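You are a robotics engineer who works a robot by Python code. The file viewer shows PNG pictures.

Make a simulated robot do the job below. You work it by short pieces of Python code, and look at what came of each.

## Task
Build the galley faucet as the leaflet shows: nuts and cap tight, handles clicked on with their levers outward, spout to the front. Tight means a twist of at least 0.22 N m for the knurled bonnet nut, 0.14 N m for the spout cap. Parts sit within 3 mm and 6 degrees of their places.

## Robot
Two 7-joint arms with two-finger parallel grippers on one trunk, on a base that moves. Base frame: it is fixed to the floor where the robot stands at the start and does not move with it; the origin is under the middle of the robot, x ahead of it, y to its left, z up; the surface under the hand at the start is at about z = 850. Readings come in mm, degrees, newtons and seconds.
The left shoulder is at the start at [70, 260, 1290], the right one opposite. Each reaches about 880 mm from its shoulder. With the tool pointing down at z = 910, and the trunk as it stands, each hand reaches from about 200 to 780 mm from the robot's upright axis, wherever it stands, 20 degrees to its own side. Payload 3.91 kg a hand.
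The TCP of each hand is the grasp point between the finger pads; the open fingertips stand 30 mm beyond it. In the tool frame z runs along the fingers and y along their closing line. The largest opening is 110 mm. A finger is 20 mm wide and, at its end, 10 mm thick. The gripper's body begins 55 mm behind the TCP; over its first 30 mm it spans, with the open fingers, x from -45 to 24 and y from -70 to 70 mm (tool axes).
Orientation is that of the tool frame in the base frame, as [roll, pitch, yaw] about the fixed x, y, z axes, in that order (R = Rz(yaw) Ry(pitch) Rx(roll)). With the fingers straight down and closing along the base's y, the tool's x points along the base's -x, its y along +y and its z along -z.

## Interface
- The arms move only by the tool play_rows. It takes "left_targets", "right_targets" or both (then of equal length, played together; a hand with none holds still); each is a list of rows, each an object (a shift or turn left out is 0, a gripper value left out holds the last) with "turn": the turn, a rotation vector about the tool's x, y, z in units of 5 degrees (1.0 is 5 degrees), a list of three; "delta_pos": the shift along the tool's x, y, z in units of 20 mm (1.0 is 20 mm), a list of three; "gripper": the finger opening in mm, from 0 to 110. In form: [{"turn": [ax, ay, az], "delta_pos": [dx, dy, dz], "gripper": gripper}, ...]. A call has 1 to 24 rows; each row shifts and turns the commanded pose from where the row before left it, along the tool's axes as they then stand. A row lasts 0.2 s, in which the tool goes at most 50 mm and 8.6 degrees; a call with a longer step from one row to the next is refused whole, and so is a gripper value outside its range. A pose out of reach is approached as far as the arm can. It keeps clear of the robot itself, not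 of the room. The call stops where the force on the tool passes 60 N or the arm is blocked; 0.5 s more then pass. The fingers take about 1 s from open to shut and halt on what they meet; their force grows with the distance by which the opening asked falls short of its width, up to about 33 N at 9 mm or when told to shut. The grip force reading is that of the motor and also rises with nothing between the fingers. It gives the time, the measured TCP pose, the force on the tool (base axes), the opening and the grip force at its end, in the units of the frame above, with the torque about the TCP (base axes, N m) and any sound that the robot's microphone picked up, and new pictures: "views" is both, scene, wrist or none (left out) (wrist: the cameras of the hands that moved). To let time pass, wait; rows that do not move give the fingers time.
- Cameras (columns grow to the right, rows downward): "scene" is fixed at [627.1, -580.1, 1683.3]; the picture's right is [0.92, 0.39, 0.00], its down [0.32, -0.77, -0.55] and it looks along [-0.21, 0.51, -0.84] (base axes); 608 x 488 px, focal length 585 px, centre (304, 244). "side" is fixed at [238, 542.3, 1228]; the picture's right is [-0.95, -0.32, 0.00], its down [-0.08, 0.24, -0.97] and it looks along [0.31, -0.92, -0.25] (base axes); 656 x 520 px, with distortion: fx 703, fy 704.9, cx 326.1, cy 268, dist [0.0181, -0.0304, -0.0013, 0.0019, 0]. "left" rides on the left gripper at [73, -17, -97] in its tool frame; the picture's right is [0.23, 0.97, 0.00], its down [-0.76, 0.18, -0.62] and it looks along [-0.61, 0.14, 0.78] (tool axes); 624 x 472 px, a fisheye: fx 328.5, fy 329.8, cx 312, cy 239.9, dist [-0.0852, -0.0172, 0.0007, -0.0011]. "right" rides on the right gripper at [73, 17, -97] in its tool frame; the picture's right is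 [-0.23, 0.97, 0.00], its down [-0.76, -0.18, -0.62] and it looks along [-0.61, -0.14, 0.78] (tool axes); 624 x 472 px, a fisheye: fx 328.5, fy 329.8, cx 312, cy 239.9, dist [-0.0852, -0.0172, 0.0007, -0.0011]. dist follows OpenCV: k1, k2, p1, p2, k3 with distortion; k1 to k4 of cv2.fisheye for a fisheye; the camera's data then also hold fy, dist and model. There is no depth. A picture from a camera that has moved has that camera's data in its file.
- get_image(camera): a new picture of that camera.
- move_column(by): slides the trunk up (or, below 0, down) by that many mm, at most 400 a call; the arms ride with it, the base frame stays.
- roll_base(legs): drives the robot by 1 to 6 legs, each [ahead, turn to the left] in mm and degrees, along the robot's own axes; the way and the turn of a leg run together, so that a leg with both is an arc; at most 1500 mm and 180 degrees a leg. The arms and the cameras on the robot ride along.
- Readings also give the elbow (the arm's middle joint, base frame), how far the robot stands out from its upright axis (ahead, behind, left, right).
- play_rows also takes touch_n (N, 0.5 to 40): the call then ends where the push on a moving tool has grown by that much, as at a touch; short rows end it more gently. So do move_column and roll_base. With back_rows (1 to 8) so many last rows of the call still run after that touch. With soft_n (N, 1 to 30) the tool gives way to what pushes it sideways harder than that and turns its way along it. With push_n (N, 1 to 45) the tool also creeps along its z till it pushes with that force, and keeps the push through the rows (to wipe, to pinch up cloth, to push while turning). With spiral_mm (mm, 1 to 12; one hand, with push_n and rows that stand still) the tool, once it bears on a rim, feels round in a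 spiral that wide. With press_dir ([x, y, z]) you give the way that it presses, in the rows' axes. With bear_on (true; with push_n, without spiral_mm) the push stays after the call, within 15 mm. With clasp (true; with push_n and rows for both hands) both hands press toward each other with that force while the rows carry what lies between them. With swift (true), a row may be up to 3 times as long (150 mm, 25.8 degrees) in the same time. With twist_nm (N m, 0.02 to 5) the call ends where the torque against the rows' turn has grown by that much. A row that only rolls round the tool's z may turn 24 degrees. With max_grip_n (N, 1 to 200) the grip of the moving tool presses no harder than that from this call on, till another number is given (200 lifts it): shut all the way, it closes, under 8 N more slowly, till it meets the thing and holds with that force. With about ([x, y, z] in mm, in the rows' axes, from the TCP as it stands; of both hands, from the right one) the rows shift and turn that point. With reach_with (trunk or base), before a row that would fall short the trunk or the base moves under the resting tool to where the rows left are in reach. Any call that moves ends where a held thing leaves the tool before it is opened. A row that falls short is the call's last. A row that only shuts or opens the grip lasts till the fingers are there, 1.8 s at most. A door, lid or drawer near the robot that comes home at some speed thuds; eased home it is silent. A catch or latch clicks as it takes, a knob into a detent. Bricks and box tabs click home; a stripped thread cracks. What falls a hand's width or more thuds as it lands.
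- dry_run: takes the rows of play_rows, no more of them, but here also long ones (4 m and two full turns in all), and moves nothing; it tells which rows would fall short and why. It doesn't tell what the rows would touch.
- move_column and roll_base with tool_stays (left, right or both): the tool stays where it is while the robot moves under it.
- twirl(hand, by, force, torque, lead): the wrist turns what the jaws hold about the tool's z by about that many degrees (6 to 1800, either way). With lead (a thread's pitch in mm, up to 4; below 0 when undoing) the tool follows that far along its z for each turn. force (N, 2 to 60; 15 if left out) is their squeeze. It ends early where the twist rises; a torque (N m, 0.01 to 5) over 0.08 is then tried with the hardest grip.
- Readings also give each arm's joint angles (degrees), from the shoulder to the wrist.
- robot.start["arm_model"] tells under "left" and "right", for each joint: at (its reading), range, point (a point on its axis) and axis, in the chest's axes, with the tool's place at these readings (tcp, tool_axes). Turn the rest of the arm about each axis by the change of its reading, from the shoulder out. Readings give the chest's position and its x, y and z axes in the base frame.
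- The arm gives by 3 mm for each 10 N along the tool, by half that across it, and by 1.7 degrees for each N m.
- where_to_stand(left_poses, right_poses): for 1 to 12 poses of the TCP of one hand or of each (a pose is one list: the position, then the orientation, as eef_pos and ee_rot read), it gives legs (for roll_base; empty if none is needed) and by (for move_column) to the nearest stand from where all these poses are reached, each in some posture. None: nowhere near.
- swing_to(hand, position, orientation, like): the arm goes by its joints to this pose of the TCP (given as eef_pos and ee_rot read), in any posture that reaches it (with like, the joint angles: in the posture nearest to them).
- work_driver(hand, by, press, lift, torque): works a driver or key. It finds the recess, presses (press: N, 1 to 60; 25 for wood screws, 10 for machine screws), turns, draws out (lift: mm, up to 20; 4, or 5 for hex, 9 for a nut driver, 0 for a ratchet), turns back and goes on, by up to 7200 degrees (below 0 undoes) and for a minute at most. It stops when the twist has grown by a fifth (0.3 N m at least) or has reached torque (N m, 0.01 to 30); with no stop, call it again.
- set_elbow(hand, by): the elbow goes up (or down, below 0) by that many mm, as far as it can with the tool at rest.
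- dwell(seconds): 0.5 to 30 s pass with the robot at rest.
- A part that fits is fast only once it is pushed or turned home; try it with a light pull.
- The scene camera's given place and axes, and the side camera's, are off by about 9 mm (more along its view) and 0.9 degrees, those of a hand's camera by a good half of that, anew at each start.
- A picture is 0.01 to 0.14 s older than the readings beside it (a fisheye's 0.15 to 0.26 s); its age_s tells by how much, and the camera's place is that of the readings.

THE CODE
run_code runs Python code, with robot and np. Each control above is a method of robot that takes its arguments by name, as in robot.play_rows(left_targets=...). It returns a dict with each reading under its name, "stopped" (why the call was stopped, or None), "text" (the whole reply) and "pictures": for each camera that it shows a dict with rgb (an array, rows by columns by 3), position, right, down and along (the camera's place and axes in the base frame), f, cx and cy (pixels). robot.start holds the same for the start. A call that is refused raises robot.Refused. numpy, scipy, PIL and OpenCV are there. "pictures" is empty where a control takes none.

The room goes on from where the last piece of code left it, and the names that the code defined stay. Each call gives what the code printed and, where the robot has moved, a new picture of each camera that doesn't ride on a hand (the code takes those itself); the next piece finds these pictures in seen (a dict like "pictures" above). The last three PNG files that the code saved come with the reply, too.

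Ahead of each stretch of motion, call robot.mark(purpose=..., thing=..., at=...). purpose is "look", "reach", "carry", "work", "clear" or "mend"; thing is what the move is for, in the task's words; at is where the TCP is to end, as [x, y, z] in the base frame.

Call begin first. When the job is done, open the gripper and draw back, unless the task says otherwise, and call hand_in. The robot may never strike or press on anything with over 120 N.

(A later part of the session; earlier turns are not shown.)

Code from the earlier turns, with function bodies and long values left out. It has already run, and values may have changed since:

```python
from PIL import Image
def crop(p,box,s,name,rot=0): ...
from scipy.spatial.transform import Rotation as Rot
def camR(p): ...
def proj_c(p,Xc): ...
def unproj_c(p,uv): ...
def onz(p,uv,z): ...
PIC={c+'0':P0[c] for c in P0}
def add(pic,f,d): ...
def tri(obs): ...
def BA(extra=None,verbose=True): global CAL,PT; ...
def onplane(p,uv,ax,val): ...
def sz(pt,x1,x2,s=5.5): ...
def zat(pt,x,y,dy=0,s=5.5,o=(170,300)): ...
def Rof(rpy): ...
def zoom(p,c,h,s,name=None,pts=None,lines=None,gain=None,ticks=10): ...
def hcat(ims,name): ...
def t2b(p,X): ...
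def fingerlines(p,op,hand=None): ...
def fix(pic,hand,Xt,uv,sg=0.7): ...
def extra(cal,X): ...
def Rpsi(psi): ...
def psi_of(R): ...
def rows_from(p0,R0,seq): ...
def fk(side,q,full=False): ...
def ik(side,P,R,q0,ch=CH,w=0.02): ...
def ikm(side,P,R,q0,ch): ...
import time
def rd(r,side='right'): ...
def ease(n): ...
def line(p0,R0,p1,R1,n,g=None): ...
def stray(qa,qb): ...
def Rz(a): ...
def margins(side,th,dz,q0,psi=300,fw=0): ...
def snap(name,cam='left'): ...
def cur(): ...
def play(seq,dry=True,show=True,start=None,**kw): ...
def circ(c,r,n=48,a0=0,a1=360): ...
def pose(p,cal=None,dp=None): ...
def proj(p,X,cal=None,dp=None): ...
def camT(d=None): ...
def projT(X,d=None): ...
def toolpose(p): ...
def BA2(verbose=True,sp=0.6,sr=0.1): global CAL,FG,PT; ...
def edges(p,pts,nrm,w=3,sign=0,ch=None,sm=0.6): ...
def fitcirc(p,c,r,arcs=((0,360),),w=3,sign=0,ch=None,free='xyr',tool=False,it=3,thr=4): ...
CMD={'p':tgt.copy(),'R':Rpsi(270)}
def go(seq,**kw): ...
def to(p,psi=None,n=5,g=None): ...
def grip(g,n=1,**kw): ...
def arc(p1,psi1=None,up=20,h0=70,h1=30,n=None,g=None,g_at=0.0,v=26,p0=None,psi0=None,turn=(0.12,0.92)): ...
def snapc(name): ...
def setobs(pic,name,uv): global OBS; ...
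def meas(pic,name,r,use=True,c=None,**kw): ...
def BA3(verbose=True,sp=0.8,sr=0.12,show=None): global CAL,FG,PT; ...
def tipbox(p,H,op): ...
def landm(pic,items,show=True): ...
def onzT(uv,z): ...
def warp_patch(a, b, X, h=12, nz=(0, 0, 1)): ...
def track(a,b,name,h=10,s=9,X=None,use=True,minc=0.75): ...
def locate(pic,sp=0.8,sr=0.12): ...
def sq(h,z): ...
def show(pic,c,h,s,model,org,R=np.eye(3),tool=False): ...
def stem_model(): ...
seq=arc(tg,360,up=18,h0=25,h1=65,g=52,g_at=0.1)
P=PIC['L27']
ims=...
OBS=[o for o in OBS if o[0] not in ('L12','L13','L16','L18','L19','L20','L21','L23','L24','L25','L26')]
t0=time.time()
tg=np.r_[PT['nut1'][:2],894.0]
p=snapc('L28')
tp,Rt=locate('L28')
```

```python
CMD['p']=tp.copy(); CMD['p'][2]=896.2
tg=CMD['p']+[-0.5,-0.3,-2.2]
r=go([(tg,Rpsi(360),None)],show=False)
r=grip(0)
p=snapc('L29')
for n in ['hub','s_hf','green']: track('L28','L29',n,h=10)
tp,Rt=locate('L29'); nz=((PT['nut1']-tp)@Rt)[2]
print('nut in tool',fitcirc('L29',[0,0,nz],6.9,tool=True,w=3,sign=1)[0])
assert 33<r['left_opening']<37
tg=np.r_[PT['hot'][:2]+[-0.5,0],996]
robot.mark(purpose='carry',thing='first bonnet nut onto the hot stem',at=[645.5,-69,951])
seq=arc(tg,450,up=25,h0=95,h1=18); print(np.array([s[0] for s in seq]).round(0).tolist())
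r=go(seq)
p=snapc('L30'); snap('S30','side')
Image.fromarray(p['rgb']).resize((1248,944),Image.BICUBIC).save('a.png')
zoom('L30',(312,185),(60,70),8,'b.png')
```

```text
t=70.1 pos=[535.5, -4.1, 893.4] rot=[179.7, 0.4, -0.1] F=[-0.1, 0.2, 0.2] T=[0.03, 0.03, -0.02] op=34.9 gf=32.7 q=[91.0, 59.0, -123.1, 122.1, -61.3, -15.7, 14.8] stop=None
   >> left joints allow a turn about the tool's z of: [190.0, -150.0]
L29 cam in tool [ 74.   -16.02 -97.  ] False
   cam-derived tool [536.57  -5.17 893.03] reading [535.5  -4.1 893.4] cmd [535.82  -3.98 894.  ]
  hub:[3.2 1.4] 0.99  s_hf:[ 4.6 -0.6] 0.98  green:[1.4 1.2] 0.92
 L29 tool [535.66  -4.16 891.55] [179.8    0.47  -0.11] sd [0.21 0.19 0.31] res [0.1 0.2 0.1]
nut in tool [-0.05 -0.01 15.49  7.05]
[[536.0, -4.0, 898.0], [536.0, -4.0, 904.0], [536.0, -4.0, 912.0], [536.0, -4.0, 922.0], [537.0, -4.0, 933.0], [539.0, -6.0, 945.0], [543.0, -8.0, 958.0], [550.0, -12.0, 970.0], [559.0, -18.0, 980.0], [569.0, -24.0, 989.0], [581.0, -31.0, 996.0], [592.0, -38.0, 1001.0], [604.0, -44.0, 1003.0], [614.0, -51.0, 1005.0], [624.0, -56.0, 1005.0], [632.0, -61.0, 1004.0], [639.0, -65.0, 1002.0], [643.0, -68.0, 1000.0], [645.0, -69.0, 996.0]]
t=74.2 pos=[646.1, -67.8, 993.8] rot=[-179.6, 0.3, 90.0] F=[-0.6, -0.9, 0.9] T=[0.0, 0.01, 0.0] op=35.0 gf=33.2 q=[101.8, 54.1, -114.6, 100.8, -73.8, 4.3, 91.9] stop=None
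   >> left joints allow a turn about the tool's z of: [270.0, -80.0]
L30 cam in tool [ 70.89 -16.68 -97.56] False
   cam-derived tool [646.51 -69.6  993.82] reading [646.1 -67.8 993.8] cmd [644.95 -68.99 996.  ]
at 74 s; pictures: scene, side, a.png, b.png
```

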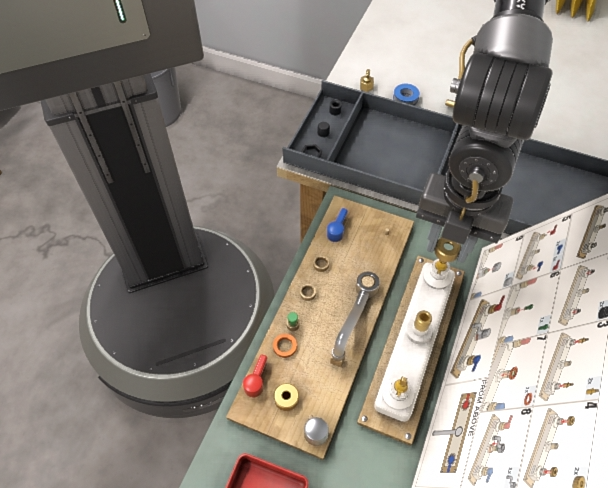

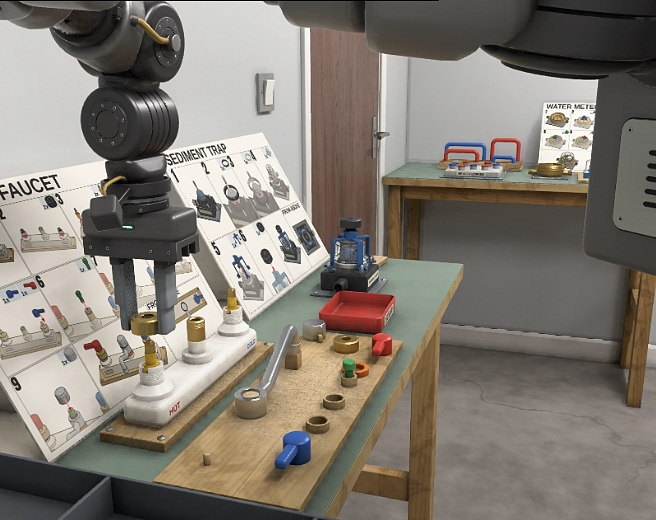

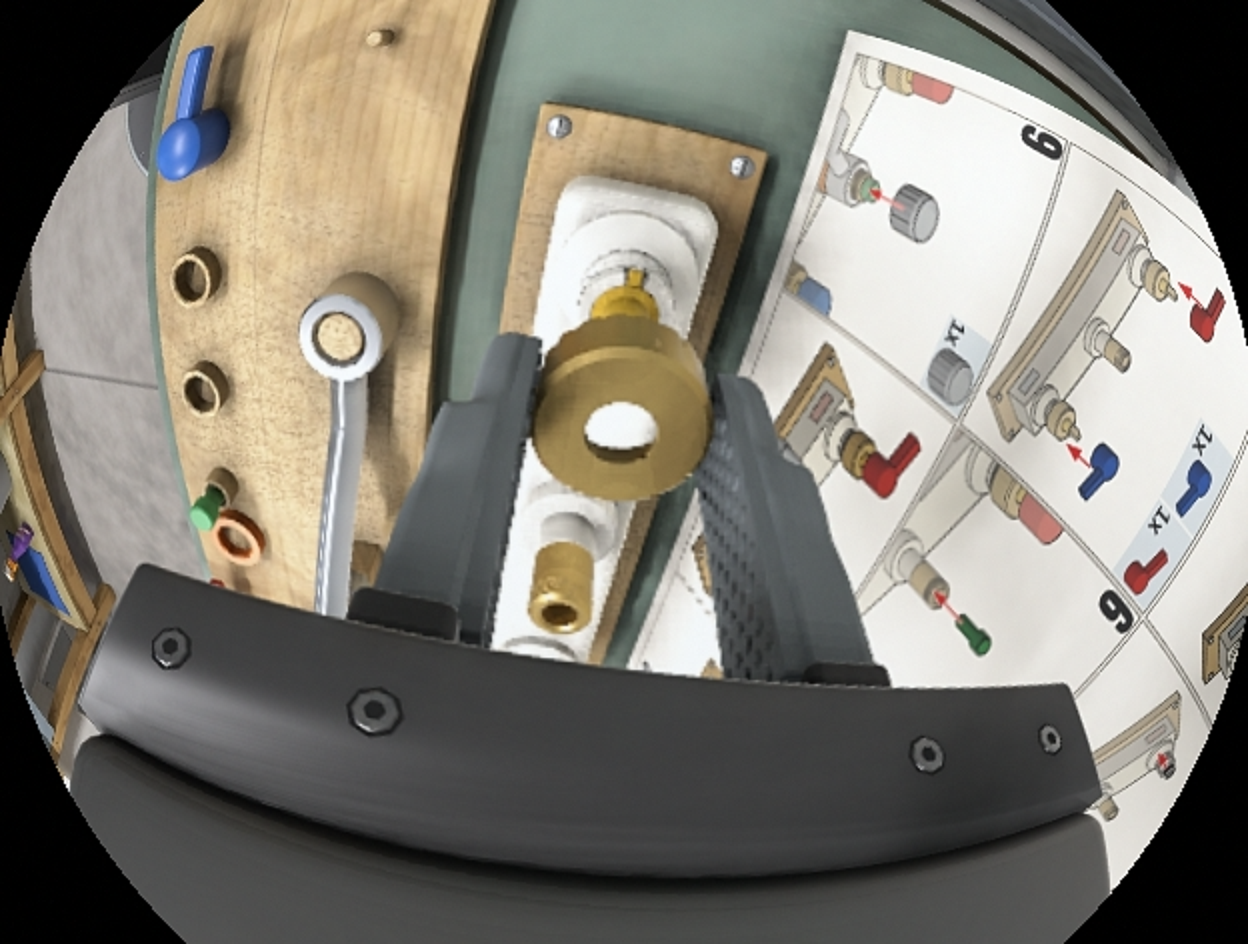

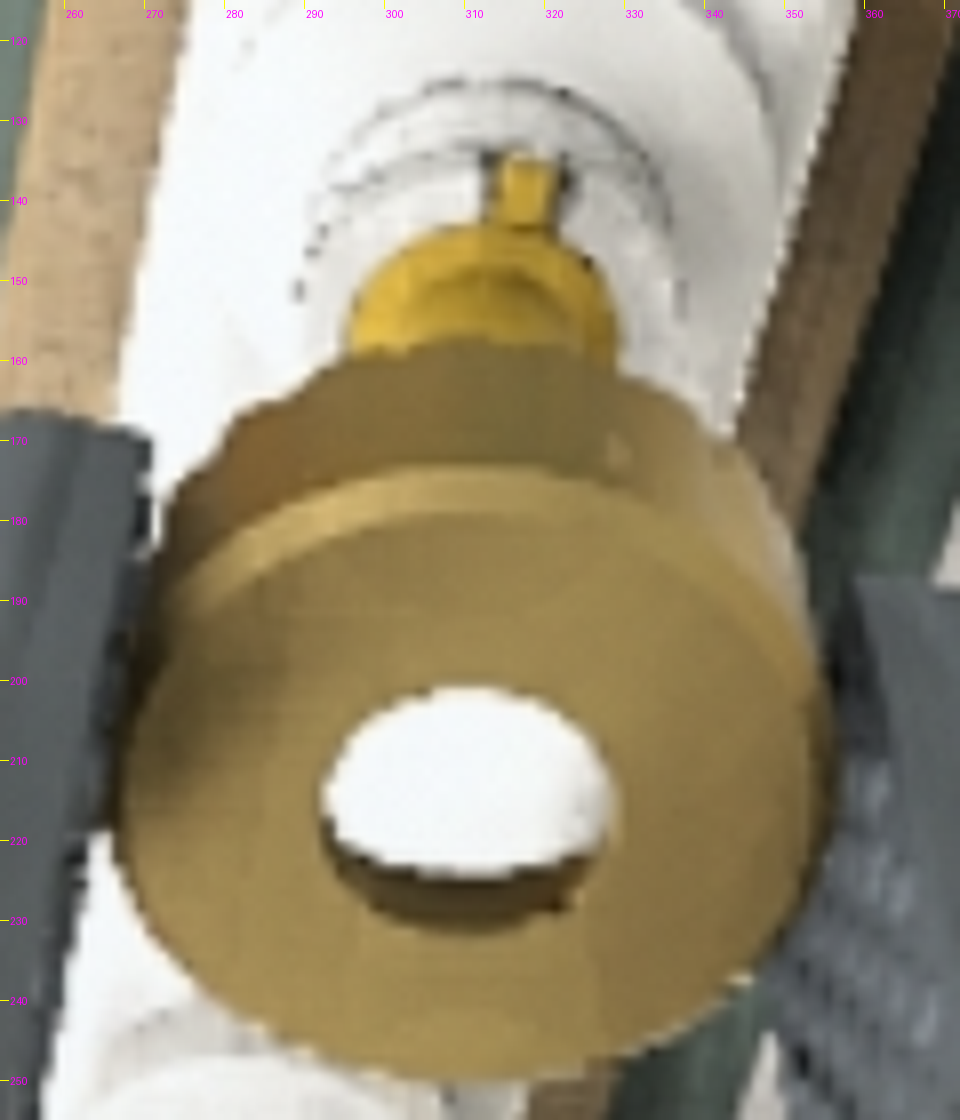

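```python
P=PIC['L30']
ims=[meas('L30','hub',11.6,c=onz(P,(169.5,168),PT['hub'][2]),w=2,sign=1),meas('L30','post',7.2,c=onz(P,(279.5,307.5),PT['post'][2]),w=2,sign=1,use=False),meas('L30','ring',11.6,c=onz(P,(117.5,269.5),PT['ring'][2]),w=1.5,use=False),
 zoom('L30',(280,63),12,12),zoom('L30',(371,83),12,12)]
hcat(ims,'a.png')
hcat([zoom('L30',(279,303),22,8),zoom('L30',(89,75),22,8),zoom('L30',(102,258),14,12)],'b.png')
v,E,e=fitcirc('L30',np.r_[PT['hot'][:2]+[-.5,-.5],925.3],8.9,arcs=[(0,70),(110,180)],w=3,ch=(0,0,1),sign=1); print('stem body',v,e)
def nut_model(z): return [circ([0,0,z],6.95),circ([0,0,z],16.5),circ([0,0,z+1.5],18),circ([0,0,z+16],18)]
tp,Rt=toolpose('L30'); H={'tcp':tp,'Rt':Rt}; S=PIC['S30']
hcat([zoom('S30',(146,325),(35,25),10),zoom('S30',(146,325),(35,25),10,lines=tipbox(S,H,34.9)+[proj(S,t2b(H,l)) for l in nut_model(16)])],'c.png')
```

```text
L30 hub [ 550.1  -113.31  884.04   11.51] 0.09 [169.16 169.86]
L30 post [ 646.54 -168.61  942.56    5.89] 0.09 [279.67 307.42]
L30 ring [ 467.98 -256.29  867.44   11.9 ] 0.14 [117.29 271.21]
stem body [647.85 -69.83 925.3   10.4 ] 0.07568928916783779
at 74 s; pictures: a.png, b.png, c.png
```

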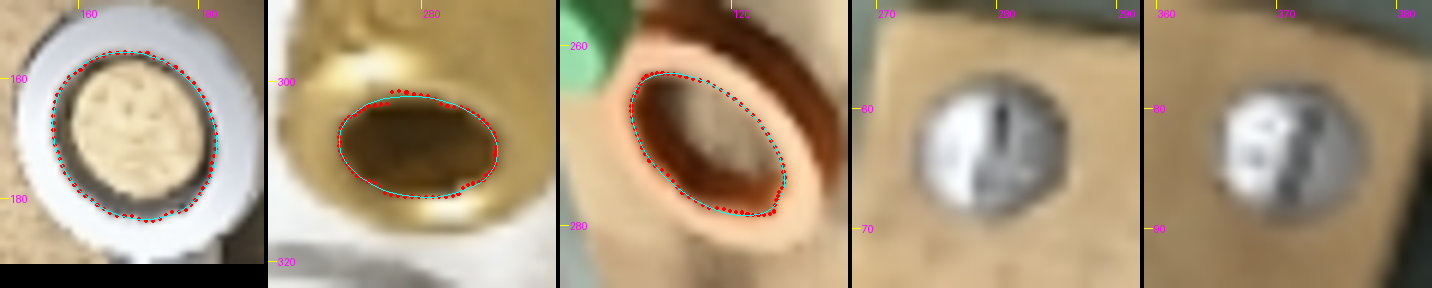

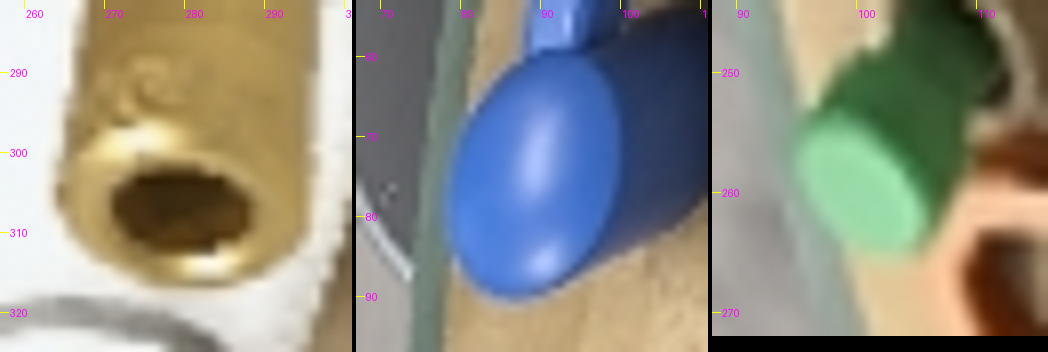

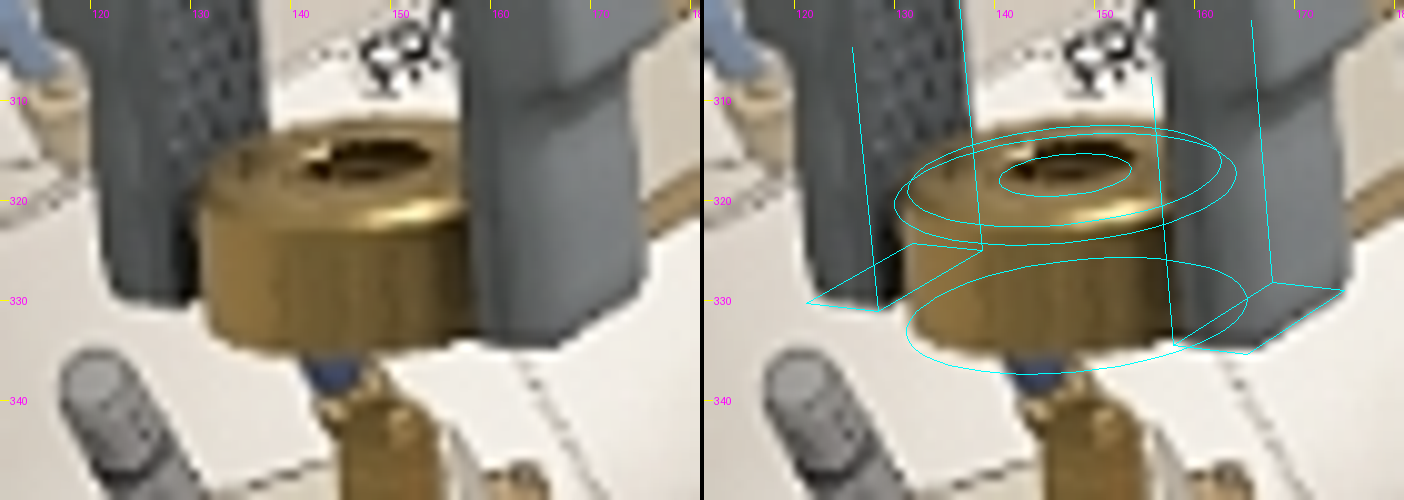

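```python
setobs('L30','s_hf',(279.7,63.4));setobs('L30','s_hb',(371.2,83.7));setobs('L30','post',(279.7,307.3));setobs('L30','ring',(117.3,271.2));setobs('L30','blue',(89.0,74.6));setobs('L30','green',(100.4,259.6))
OBS=[o for o in OBS if o[0] not in ('L28','L29')]
BA3(verbose=False)
for n in ['hot','cold','post']: print(n,PT[n])
print([(o[1],(proj('L30',PT[o[1]])[0]-o[2]).round(1)) for o in OBS if o[0]=='L30'])
tp,Rt=toolpose('L30'); print(tp,Rot.from_matrix(Rt).as_euler('xyz',degrees=True),'well in tool',(PT['hot']-tp)@Rt)
show('L30',(312,150),(35,25),16,stem_model()[4:]+[circ([0,0,-27.4],12.7)],np.r_[PT['hot'][:2],951.9],Rz(90)).save('a.png')
```

```text
left [ 1.14 -2.36  9.31  0.33 -0.33  0.63] [0.2  0.43 0.65 0.07 0.07 0.07] FG [ 0.87  9.81 29.99] [0.14 0.16 0.59] cost 154.1
hot [645.62 -68.98 924.24]
cold [ 645.72 -273.02  924.39]
post [ 645.57 -170.85  941.52]
[('hub', array([-0.4, -0. ])), ('s_hf', array([-0.2, -0.4])), ('s_hb', array([ 0.1, -0.1])), ('post', array([0.1, 0.7])), ('ring', array([ 0.1, -0.4])), ('blue', array([-0.3,  0.3])), ('green', array([ 0.3, -0.1]))]
[645.1  -68.4  995.36] [-179.52    0.23   89.98] well in tool [-0.3   1.12 71.11]
at 74 s; pictures: a.png
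```

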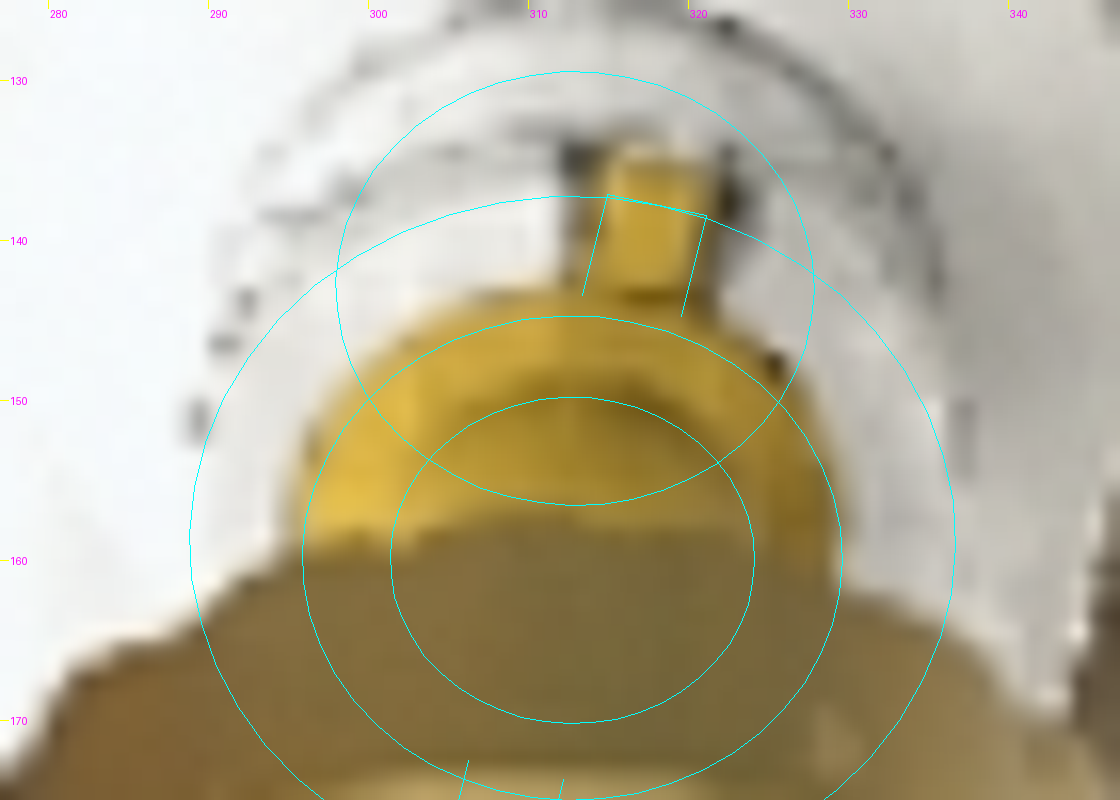

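```python
CMD['p']=tp.copy()
xy=(PT['hot']+[0,0.15,0]-Rt@[0.1,0,23])[:2]; print(xy)
zs=[991,986,981,976.5,973,970,967,964,961.5,959.5,957.5,955.5,954,952.5,951,949.5,948,946.5,945,943.5,942]
r=go([(np.r_[xy,z],Rpsi(450),None) for z in zs],touch_n=3.0)
p=snapc('L31'); snap('S31','side')
for n in ['s_hf','s_hb','hub','blue','green']: track('L30','L31',n,h=9)
tp,Rt=locate('L31'); print('well in tool',(PT['hot']-tp)@Rt)
hcat([zoom('L31',(312,200),(55,65),7),zoom('S31',(150,362),(32,35),11)],'a.png')
```

```text
[645.82 -68.84]
t=78.1 pos=[644.7, -69.1, 949.1] rot=[-179.8, 0.3, 89.9] F=[-0.4, -0.1, 0.2] T=[0.0, -0.02, -0.04] op=35.0 gf=32.7 q=[97.6, 53.1, -117.2, 98.8, -68.1, 1.6, 90.9] stop=stopped in row 17 (left hand): the force on the tool changed by as much as was asked; the commanded pose now lies on the row's line, as far along as the tool got
   >> left joints allow a turn about the tool's z of: [270.0, -80.0]
   >> stopped in row 17 (left hand): the force on the tool changed by as much as was asked; the commanded pose now lies on the row's line, as far along as the tool got
L31 cam in tool [ 73.76 -16.67 -97.83] False
   cam-derived tool [645.22 -68.18 949.51] reading [644.7 -69.1 949.1] cmd [645.82 -68.84 942.  ]
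  s_hf:[-1.2 -1.8] 0.92  s_hb:[-0.6 -1.8] 0.96  hub:[-1.6 -1. ] 0.95  blue:[-0.6 -1.2] 0.89  green:[6.2 7.2] 0.60
 L31 tool [645.93 -69.21 949.13] [-179.81    0.34   89.89] sd [0.27 0.27 0.26] res [0.1 0.1 0.2 0.2]
well in tool [ 0.38 -0.22 24.89]
at 78 s; pictures: scene, side, a.png
```

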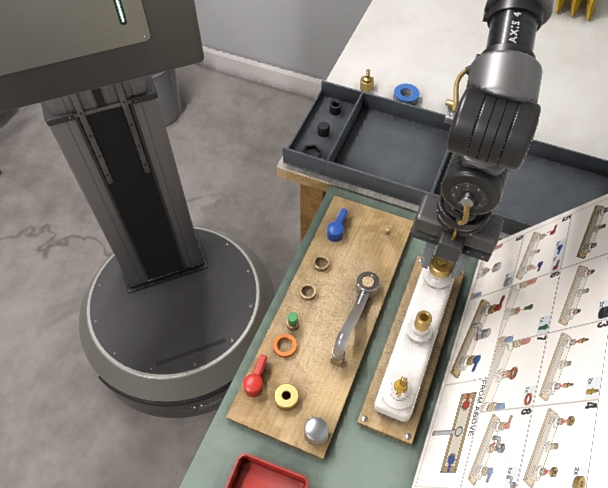

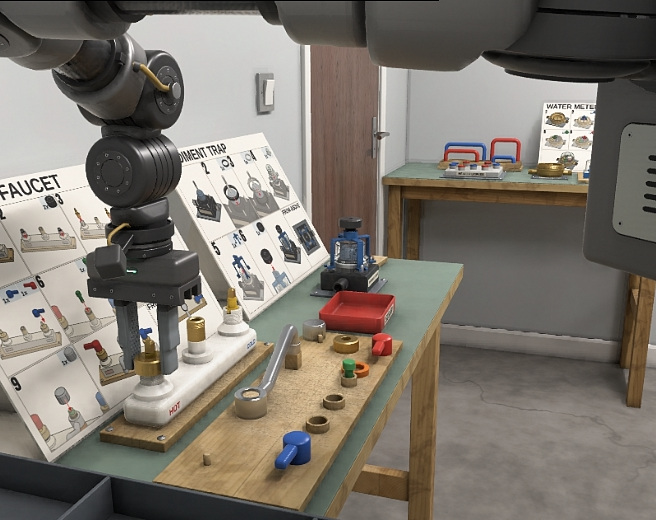

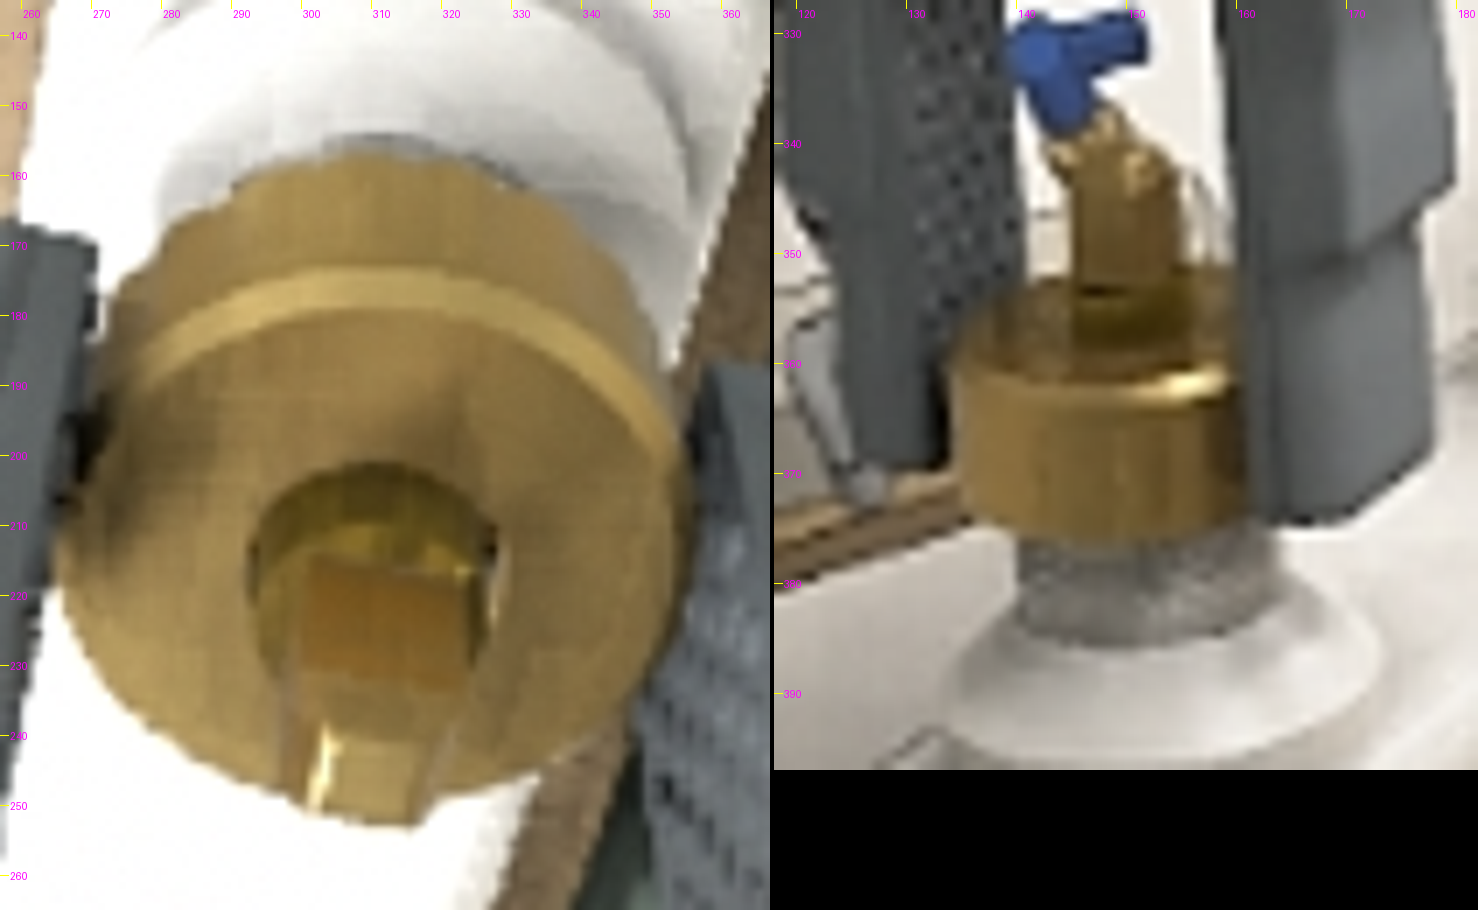

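```python
robot.mark(purpose='work',thing='screw the first bonnet nut tight',at=[645.6,-69,945])
steps=[4,8,12]+[17]*13+[10]
print(sum(steps))
r=robot.play_rows(left_targets=[{'turn':[0,0,s/5]} for s in steps],push_n=5,twist_nm=0.2); rd(r,'left')
p=snapc('L32'); snap('S32','side')
hcat([zoom('L32',(312,200),(55,65),7),zoom('S32',(150,362),(32,35),11)],'a.png')
```

```text
255
t=82.0 pos=[644.6, -68.9, 947.6] rot=[-180.0, -0.1, -164.8] F=[1.5, 0.6, 2.7] T=[0.03, 0.05, 0.01] op=35.0 gf=33.2 q=[107.3, 48.5, -135.7, 100.3, -56.1, 5.8, -159.9] stop=None
   >> left joints allow a turn about the tool's z of: [10.0, -340.0]
L32 cam in tool [ 71.83 -17.73 -98.37] False
   cam-derived tool [645.85 -69.65 948.47] reading [644.6 -68.9 947.6] cmd [645.82 -68.84 942.  ]
at 82 s; pictures: scene, side, a.png
```

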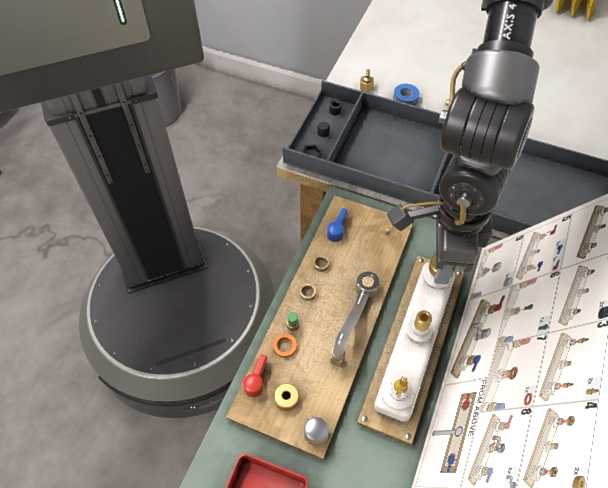

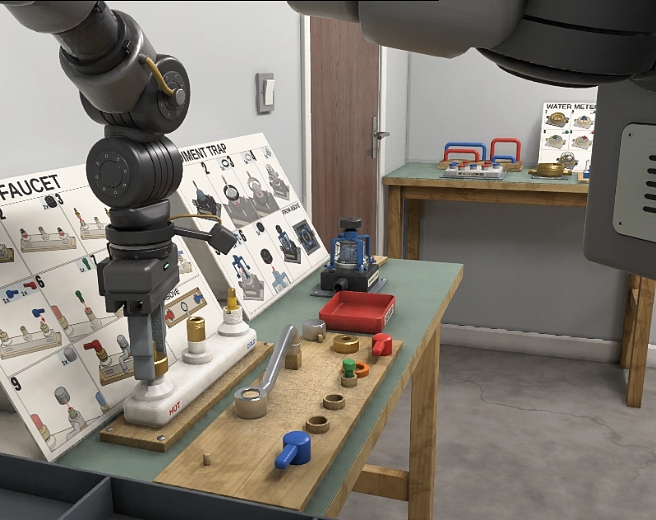

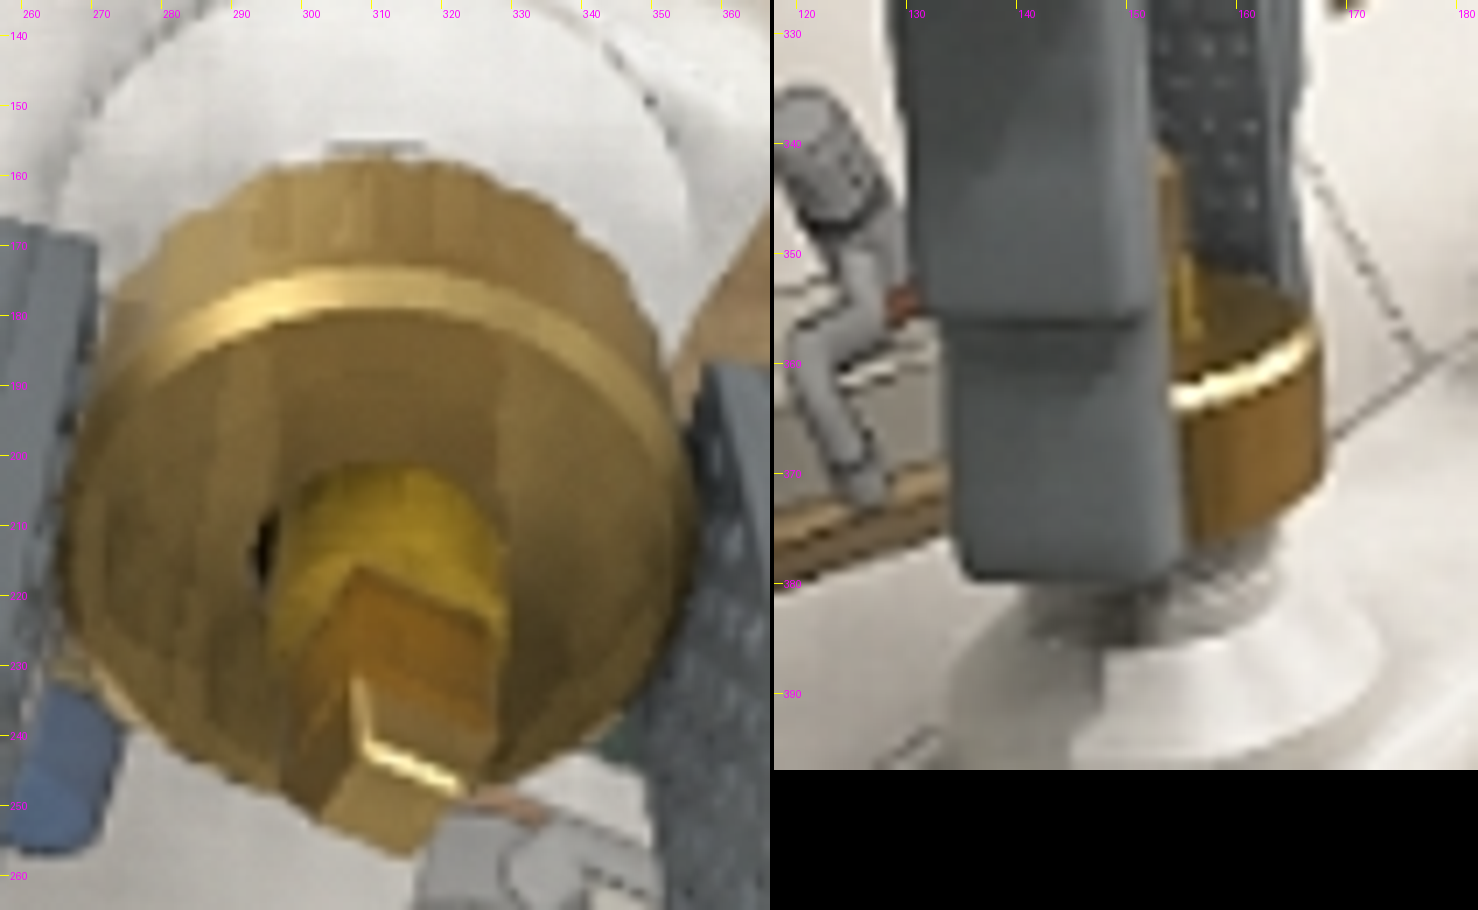

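```python
r=robot.twirl(hand='left',by=1440,force=15,torque=0.30,lead=1.5); rd(r,'left')
p=snapc('L33'); snap('S33','side')
hcat([zoom('L33',(312,200),(55,65),7),zoom('S33',(150,362),(32,35),11)],'a.png')
```

```text
t=148.6 pos=[645.3, -68.6, 944.9] rot=[179.8, -0.4, -119.9] F=[0.0, -0.7, 0.1] T=[-0.01, 0.03, -0.01] op=53.7 gf=0.1 q=[81.4, 55.1, -91.0, 95.9, -82.1, -5.3, -123.5] stop=the twist at the wrist rose to the torque asked for
   >> fingers rolled: 850.0
   >> strokes: 7
   >> stopped: the twist at the wrist rose to the torque asked for
L33 cam in tool [ 73.72 -17.89 -97.95] False
   cam-derived tool [645.58 -69.72 945.45] reading [645.3 -68.6 944.9] cmd [645.82 -68.84 942.  ]
at 149 s; pictures: scene, side, a.png
```

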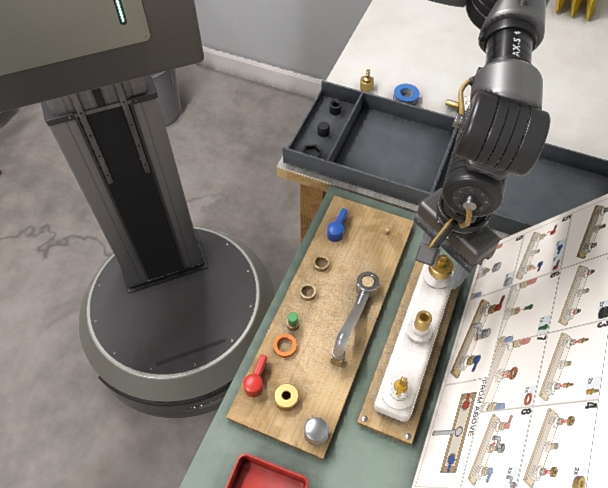

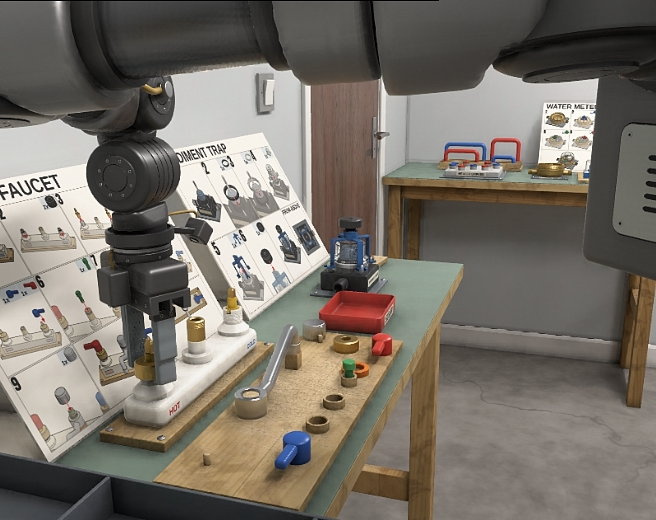

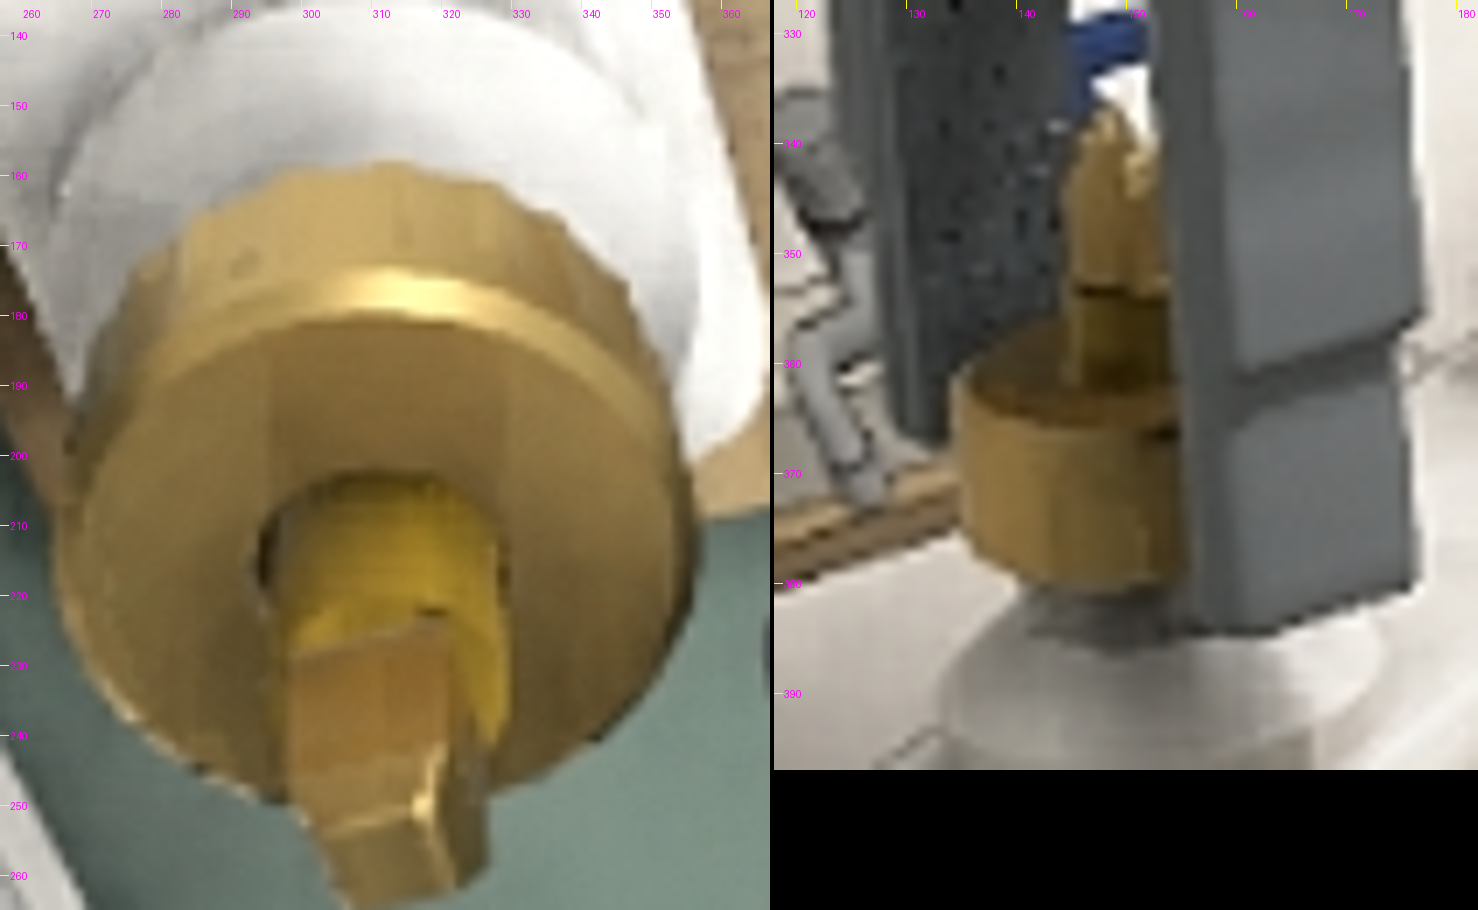

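```python
def anchor(pic=None):
    p=PIC[pic]; tp,Rt=toolpose(p)
    if 'dp' not in p: tp=(tp+p['tcp'])/2
    CMD['p']=tp.copy(); CMD['R']=Rpsi(psi_of(p['Rt'])); print('anchor',CMD['p'],psi_of(CMD['R']))
anchor('L33')
tg=np.r_[PT['nut2'][:2],925]
robot.mark(purpose='reach',thing='second bonnet nut',at=[500.3,-329.1,893.5])
seq=arc(tg,360,up=42,h0=35,h1=105,g=50,g_at=0.5,turn=(0.05,0.93)); print(len(seq),np.array([s[0] for s in seq]).round(0).tolist())
print(robot.dry_run(left_targets=rows_from(CMD['p'],CMD['R'],seq[:24]))['text'])
```

```text
anchor [645.44 -69.16 945.17] 240.10000000000002
25 [[645.0, -69.0, 951.0], [645.0, -69.0, 959.0], [645.0, -69.0, 968.0], [645.0, -69.0, 980.0], [644.0, -72.0, 993.0], [638.0, -83.0, 1000.0], [630.0, -98.0, 1005.0], [621.0, -113.0, 1008.0], [611.0, -130.0, 1009.0], [602.0, -148.0, 1010.0], [591.0, -166.0, 1011.0], [581.0, -185.0, 1010.0], [571.0, -203.0, 1008.0], [560.0, -222.0, 1006.0], [550.0, -240.0, 1002.0], [541.0, -257.0, 997.0], [532.0, -273.0, 991.0], [523.0, -288.0, 984.0], [516.0, -301.0, 976.0], [510.0, -311.0, 967.0], [506.0, -319.0, 957.0], [503.0, -325.0, 947.0], [501.0, -328.0, 938.0], [500.0, -329.0, 931.0], [500.0, -329.0, 925.0]]
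every row is in reach
at 149 s; pictures: scene, side
```

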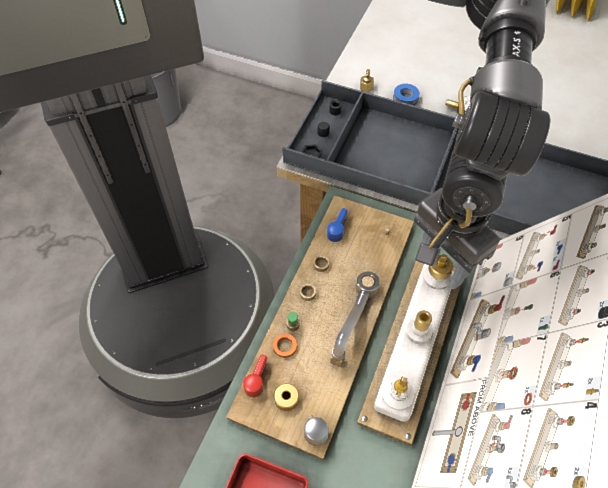

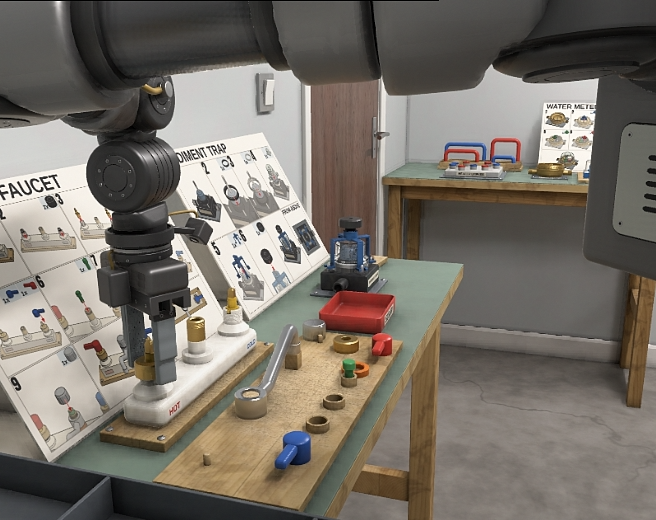

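```python
def arc(p1,psi1=None,up=20,h0=70,h1=30,g=None,g_at=0.0,v=28,turn_after=None,rate=8.3):
    p0=CMD['p']; p1=np.array(p1,float); a0=psi_of(CMD['R']); a1=a0 if psi1 is None else psi1
    A=p0+[0,0,up]; B=A+[0,0,h0]; C=p1+[0,0,h1]; u=np.linspace(0,1,300)[:,None]
    pts=np.vstack([p0+(A-p0)*u[::10][:-1],(1-u)**3*A+3*(1-u)**2*u*B+3*(1-u)*u**2*C+u**3*p1])
    sl=np.r_[0,np.cumsum(np.linalg.norm(np.diff(pts,axis=0),axis=1))]+np.arange(len(pts))*1e-9; L=sl[-1]
    ta=up if turn_after is None else turn_after
    n=max(5,int(np.ceil(L/v))+2)
    while True:
        S=ease(n); k0=int(np.searchsorted(S*L,ta)) if ta>0 else 0; m=n-k0
        w=np.ones(max(m,1)); w[0]=0.5; w[-1]=0.4
        W=np.r_[np.zeros(k0),np.cumsum(w)/w.sum()]
        if abs(a1-a0)/w.sum()<=rate: break
        n+=1
    return [(np.array([np.interp(s*L,sl,pts[:,k]) for k in range(3)]),Rpsi(a0+(a1-a0)*W[i]),g if (g is not None and s>=g_at) else None) for i,s in enumerate(S)]
seq=arc(tg,360,up=42,h0=35,h1=105,g=50,g_at=0.5,turn_after=16); print(len(seq),np.array([s[0] for s in seq]).round(0).tolist())
r=go(seq)
p=snapc('L34'); snap('S34','side')
Image.fromarray(p['rgb']).resize((1248,944),Image.BICUBIC).save('a.png')
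ims=[meas('L34','nut2',6.9,w=5,sign=1),meas('L34','ring',11.6,w=4)]
hcat(ims,'b.png')
```

```text
17 [[645.0, -69.0, 954.0], [645.0, -69.0, 968.0], [645.0, -69.0, 986.0], [638.0, -82.0, 1000.0], [627.0, -103.0, 1006.0], [613.0, -127.0, 1009.0], [599.0, -153.0, 1011.0], [583.0, -180.0, 1010.0], [568.0, -208.0, 1008.0], [553.0, -234.0, 1003.0], [539.0, -260.0, 996.0], [526.0, -283.0, 987.0], [515.0, -302.0, 975.0], [507.0, -316.0, 962.0], [503.0, -325.0, 947.0], [501.0, -329.0, 934.0], [500.0, -329.0, 925.0]]
t=152.4 pos=[500.1, -328.9, 927.0] rot=[179.9, 0.7, -0.2] F=[0.6, -1.0, 0.6] T=[-0.01, 0.02, 0.01] op=50.1 gf=0.0 q=[88.4, 11.9, -109.0, 73.3, -70.6, 4.6, 18.2] stop=None
   >> left joints allow a turn about the tool's z of: [210.0, -160.0]
L34 cam in tool [ 73.15 -15.69 -98.13] False
   cam-derived tool [ 500.47 -330.34  927.66] reading [ 500.1 -328.9  927. ] cmd [ 500.22 -329.26  925.  ]
L34 nut2 [ 500.55 -330.12  875.91    6.9 ] 0.1 [310.55 172.99]
L34 ring [ 466.24 -257.66  867.4    11.62] 0.13 [173.8  199.67]
at 152 s; pictures: scene, side, a.png, b.png
```

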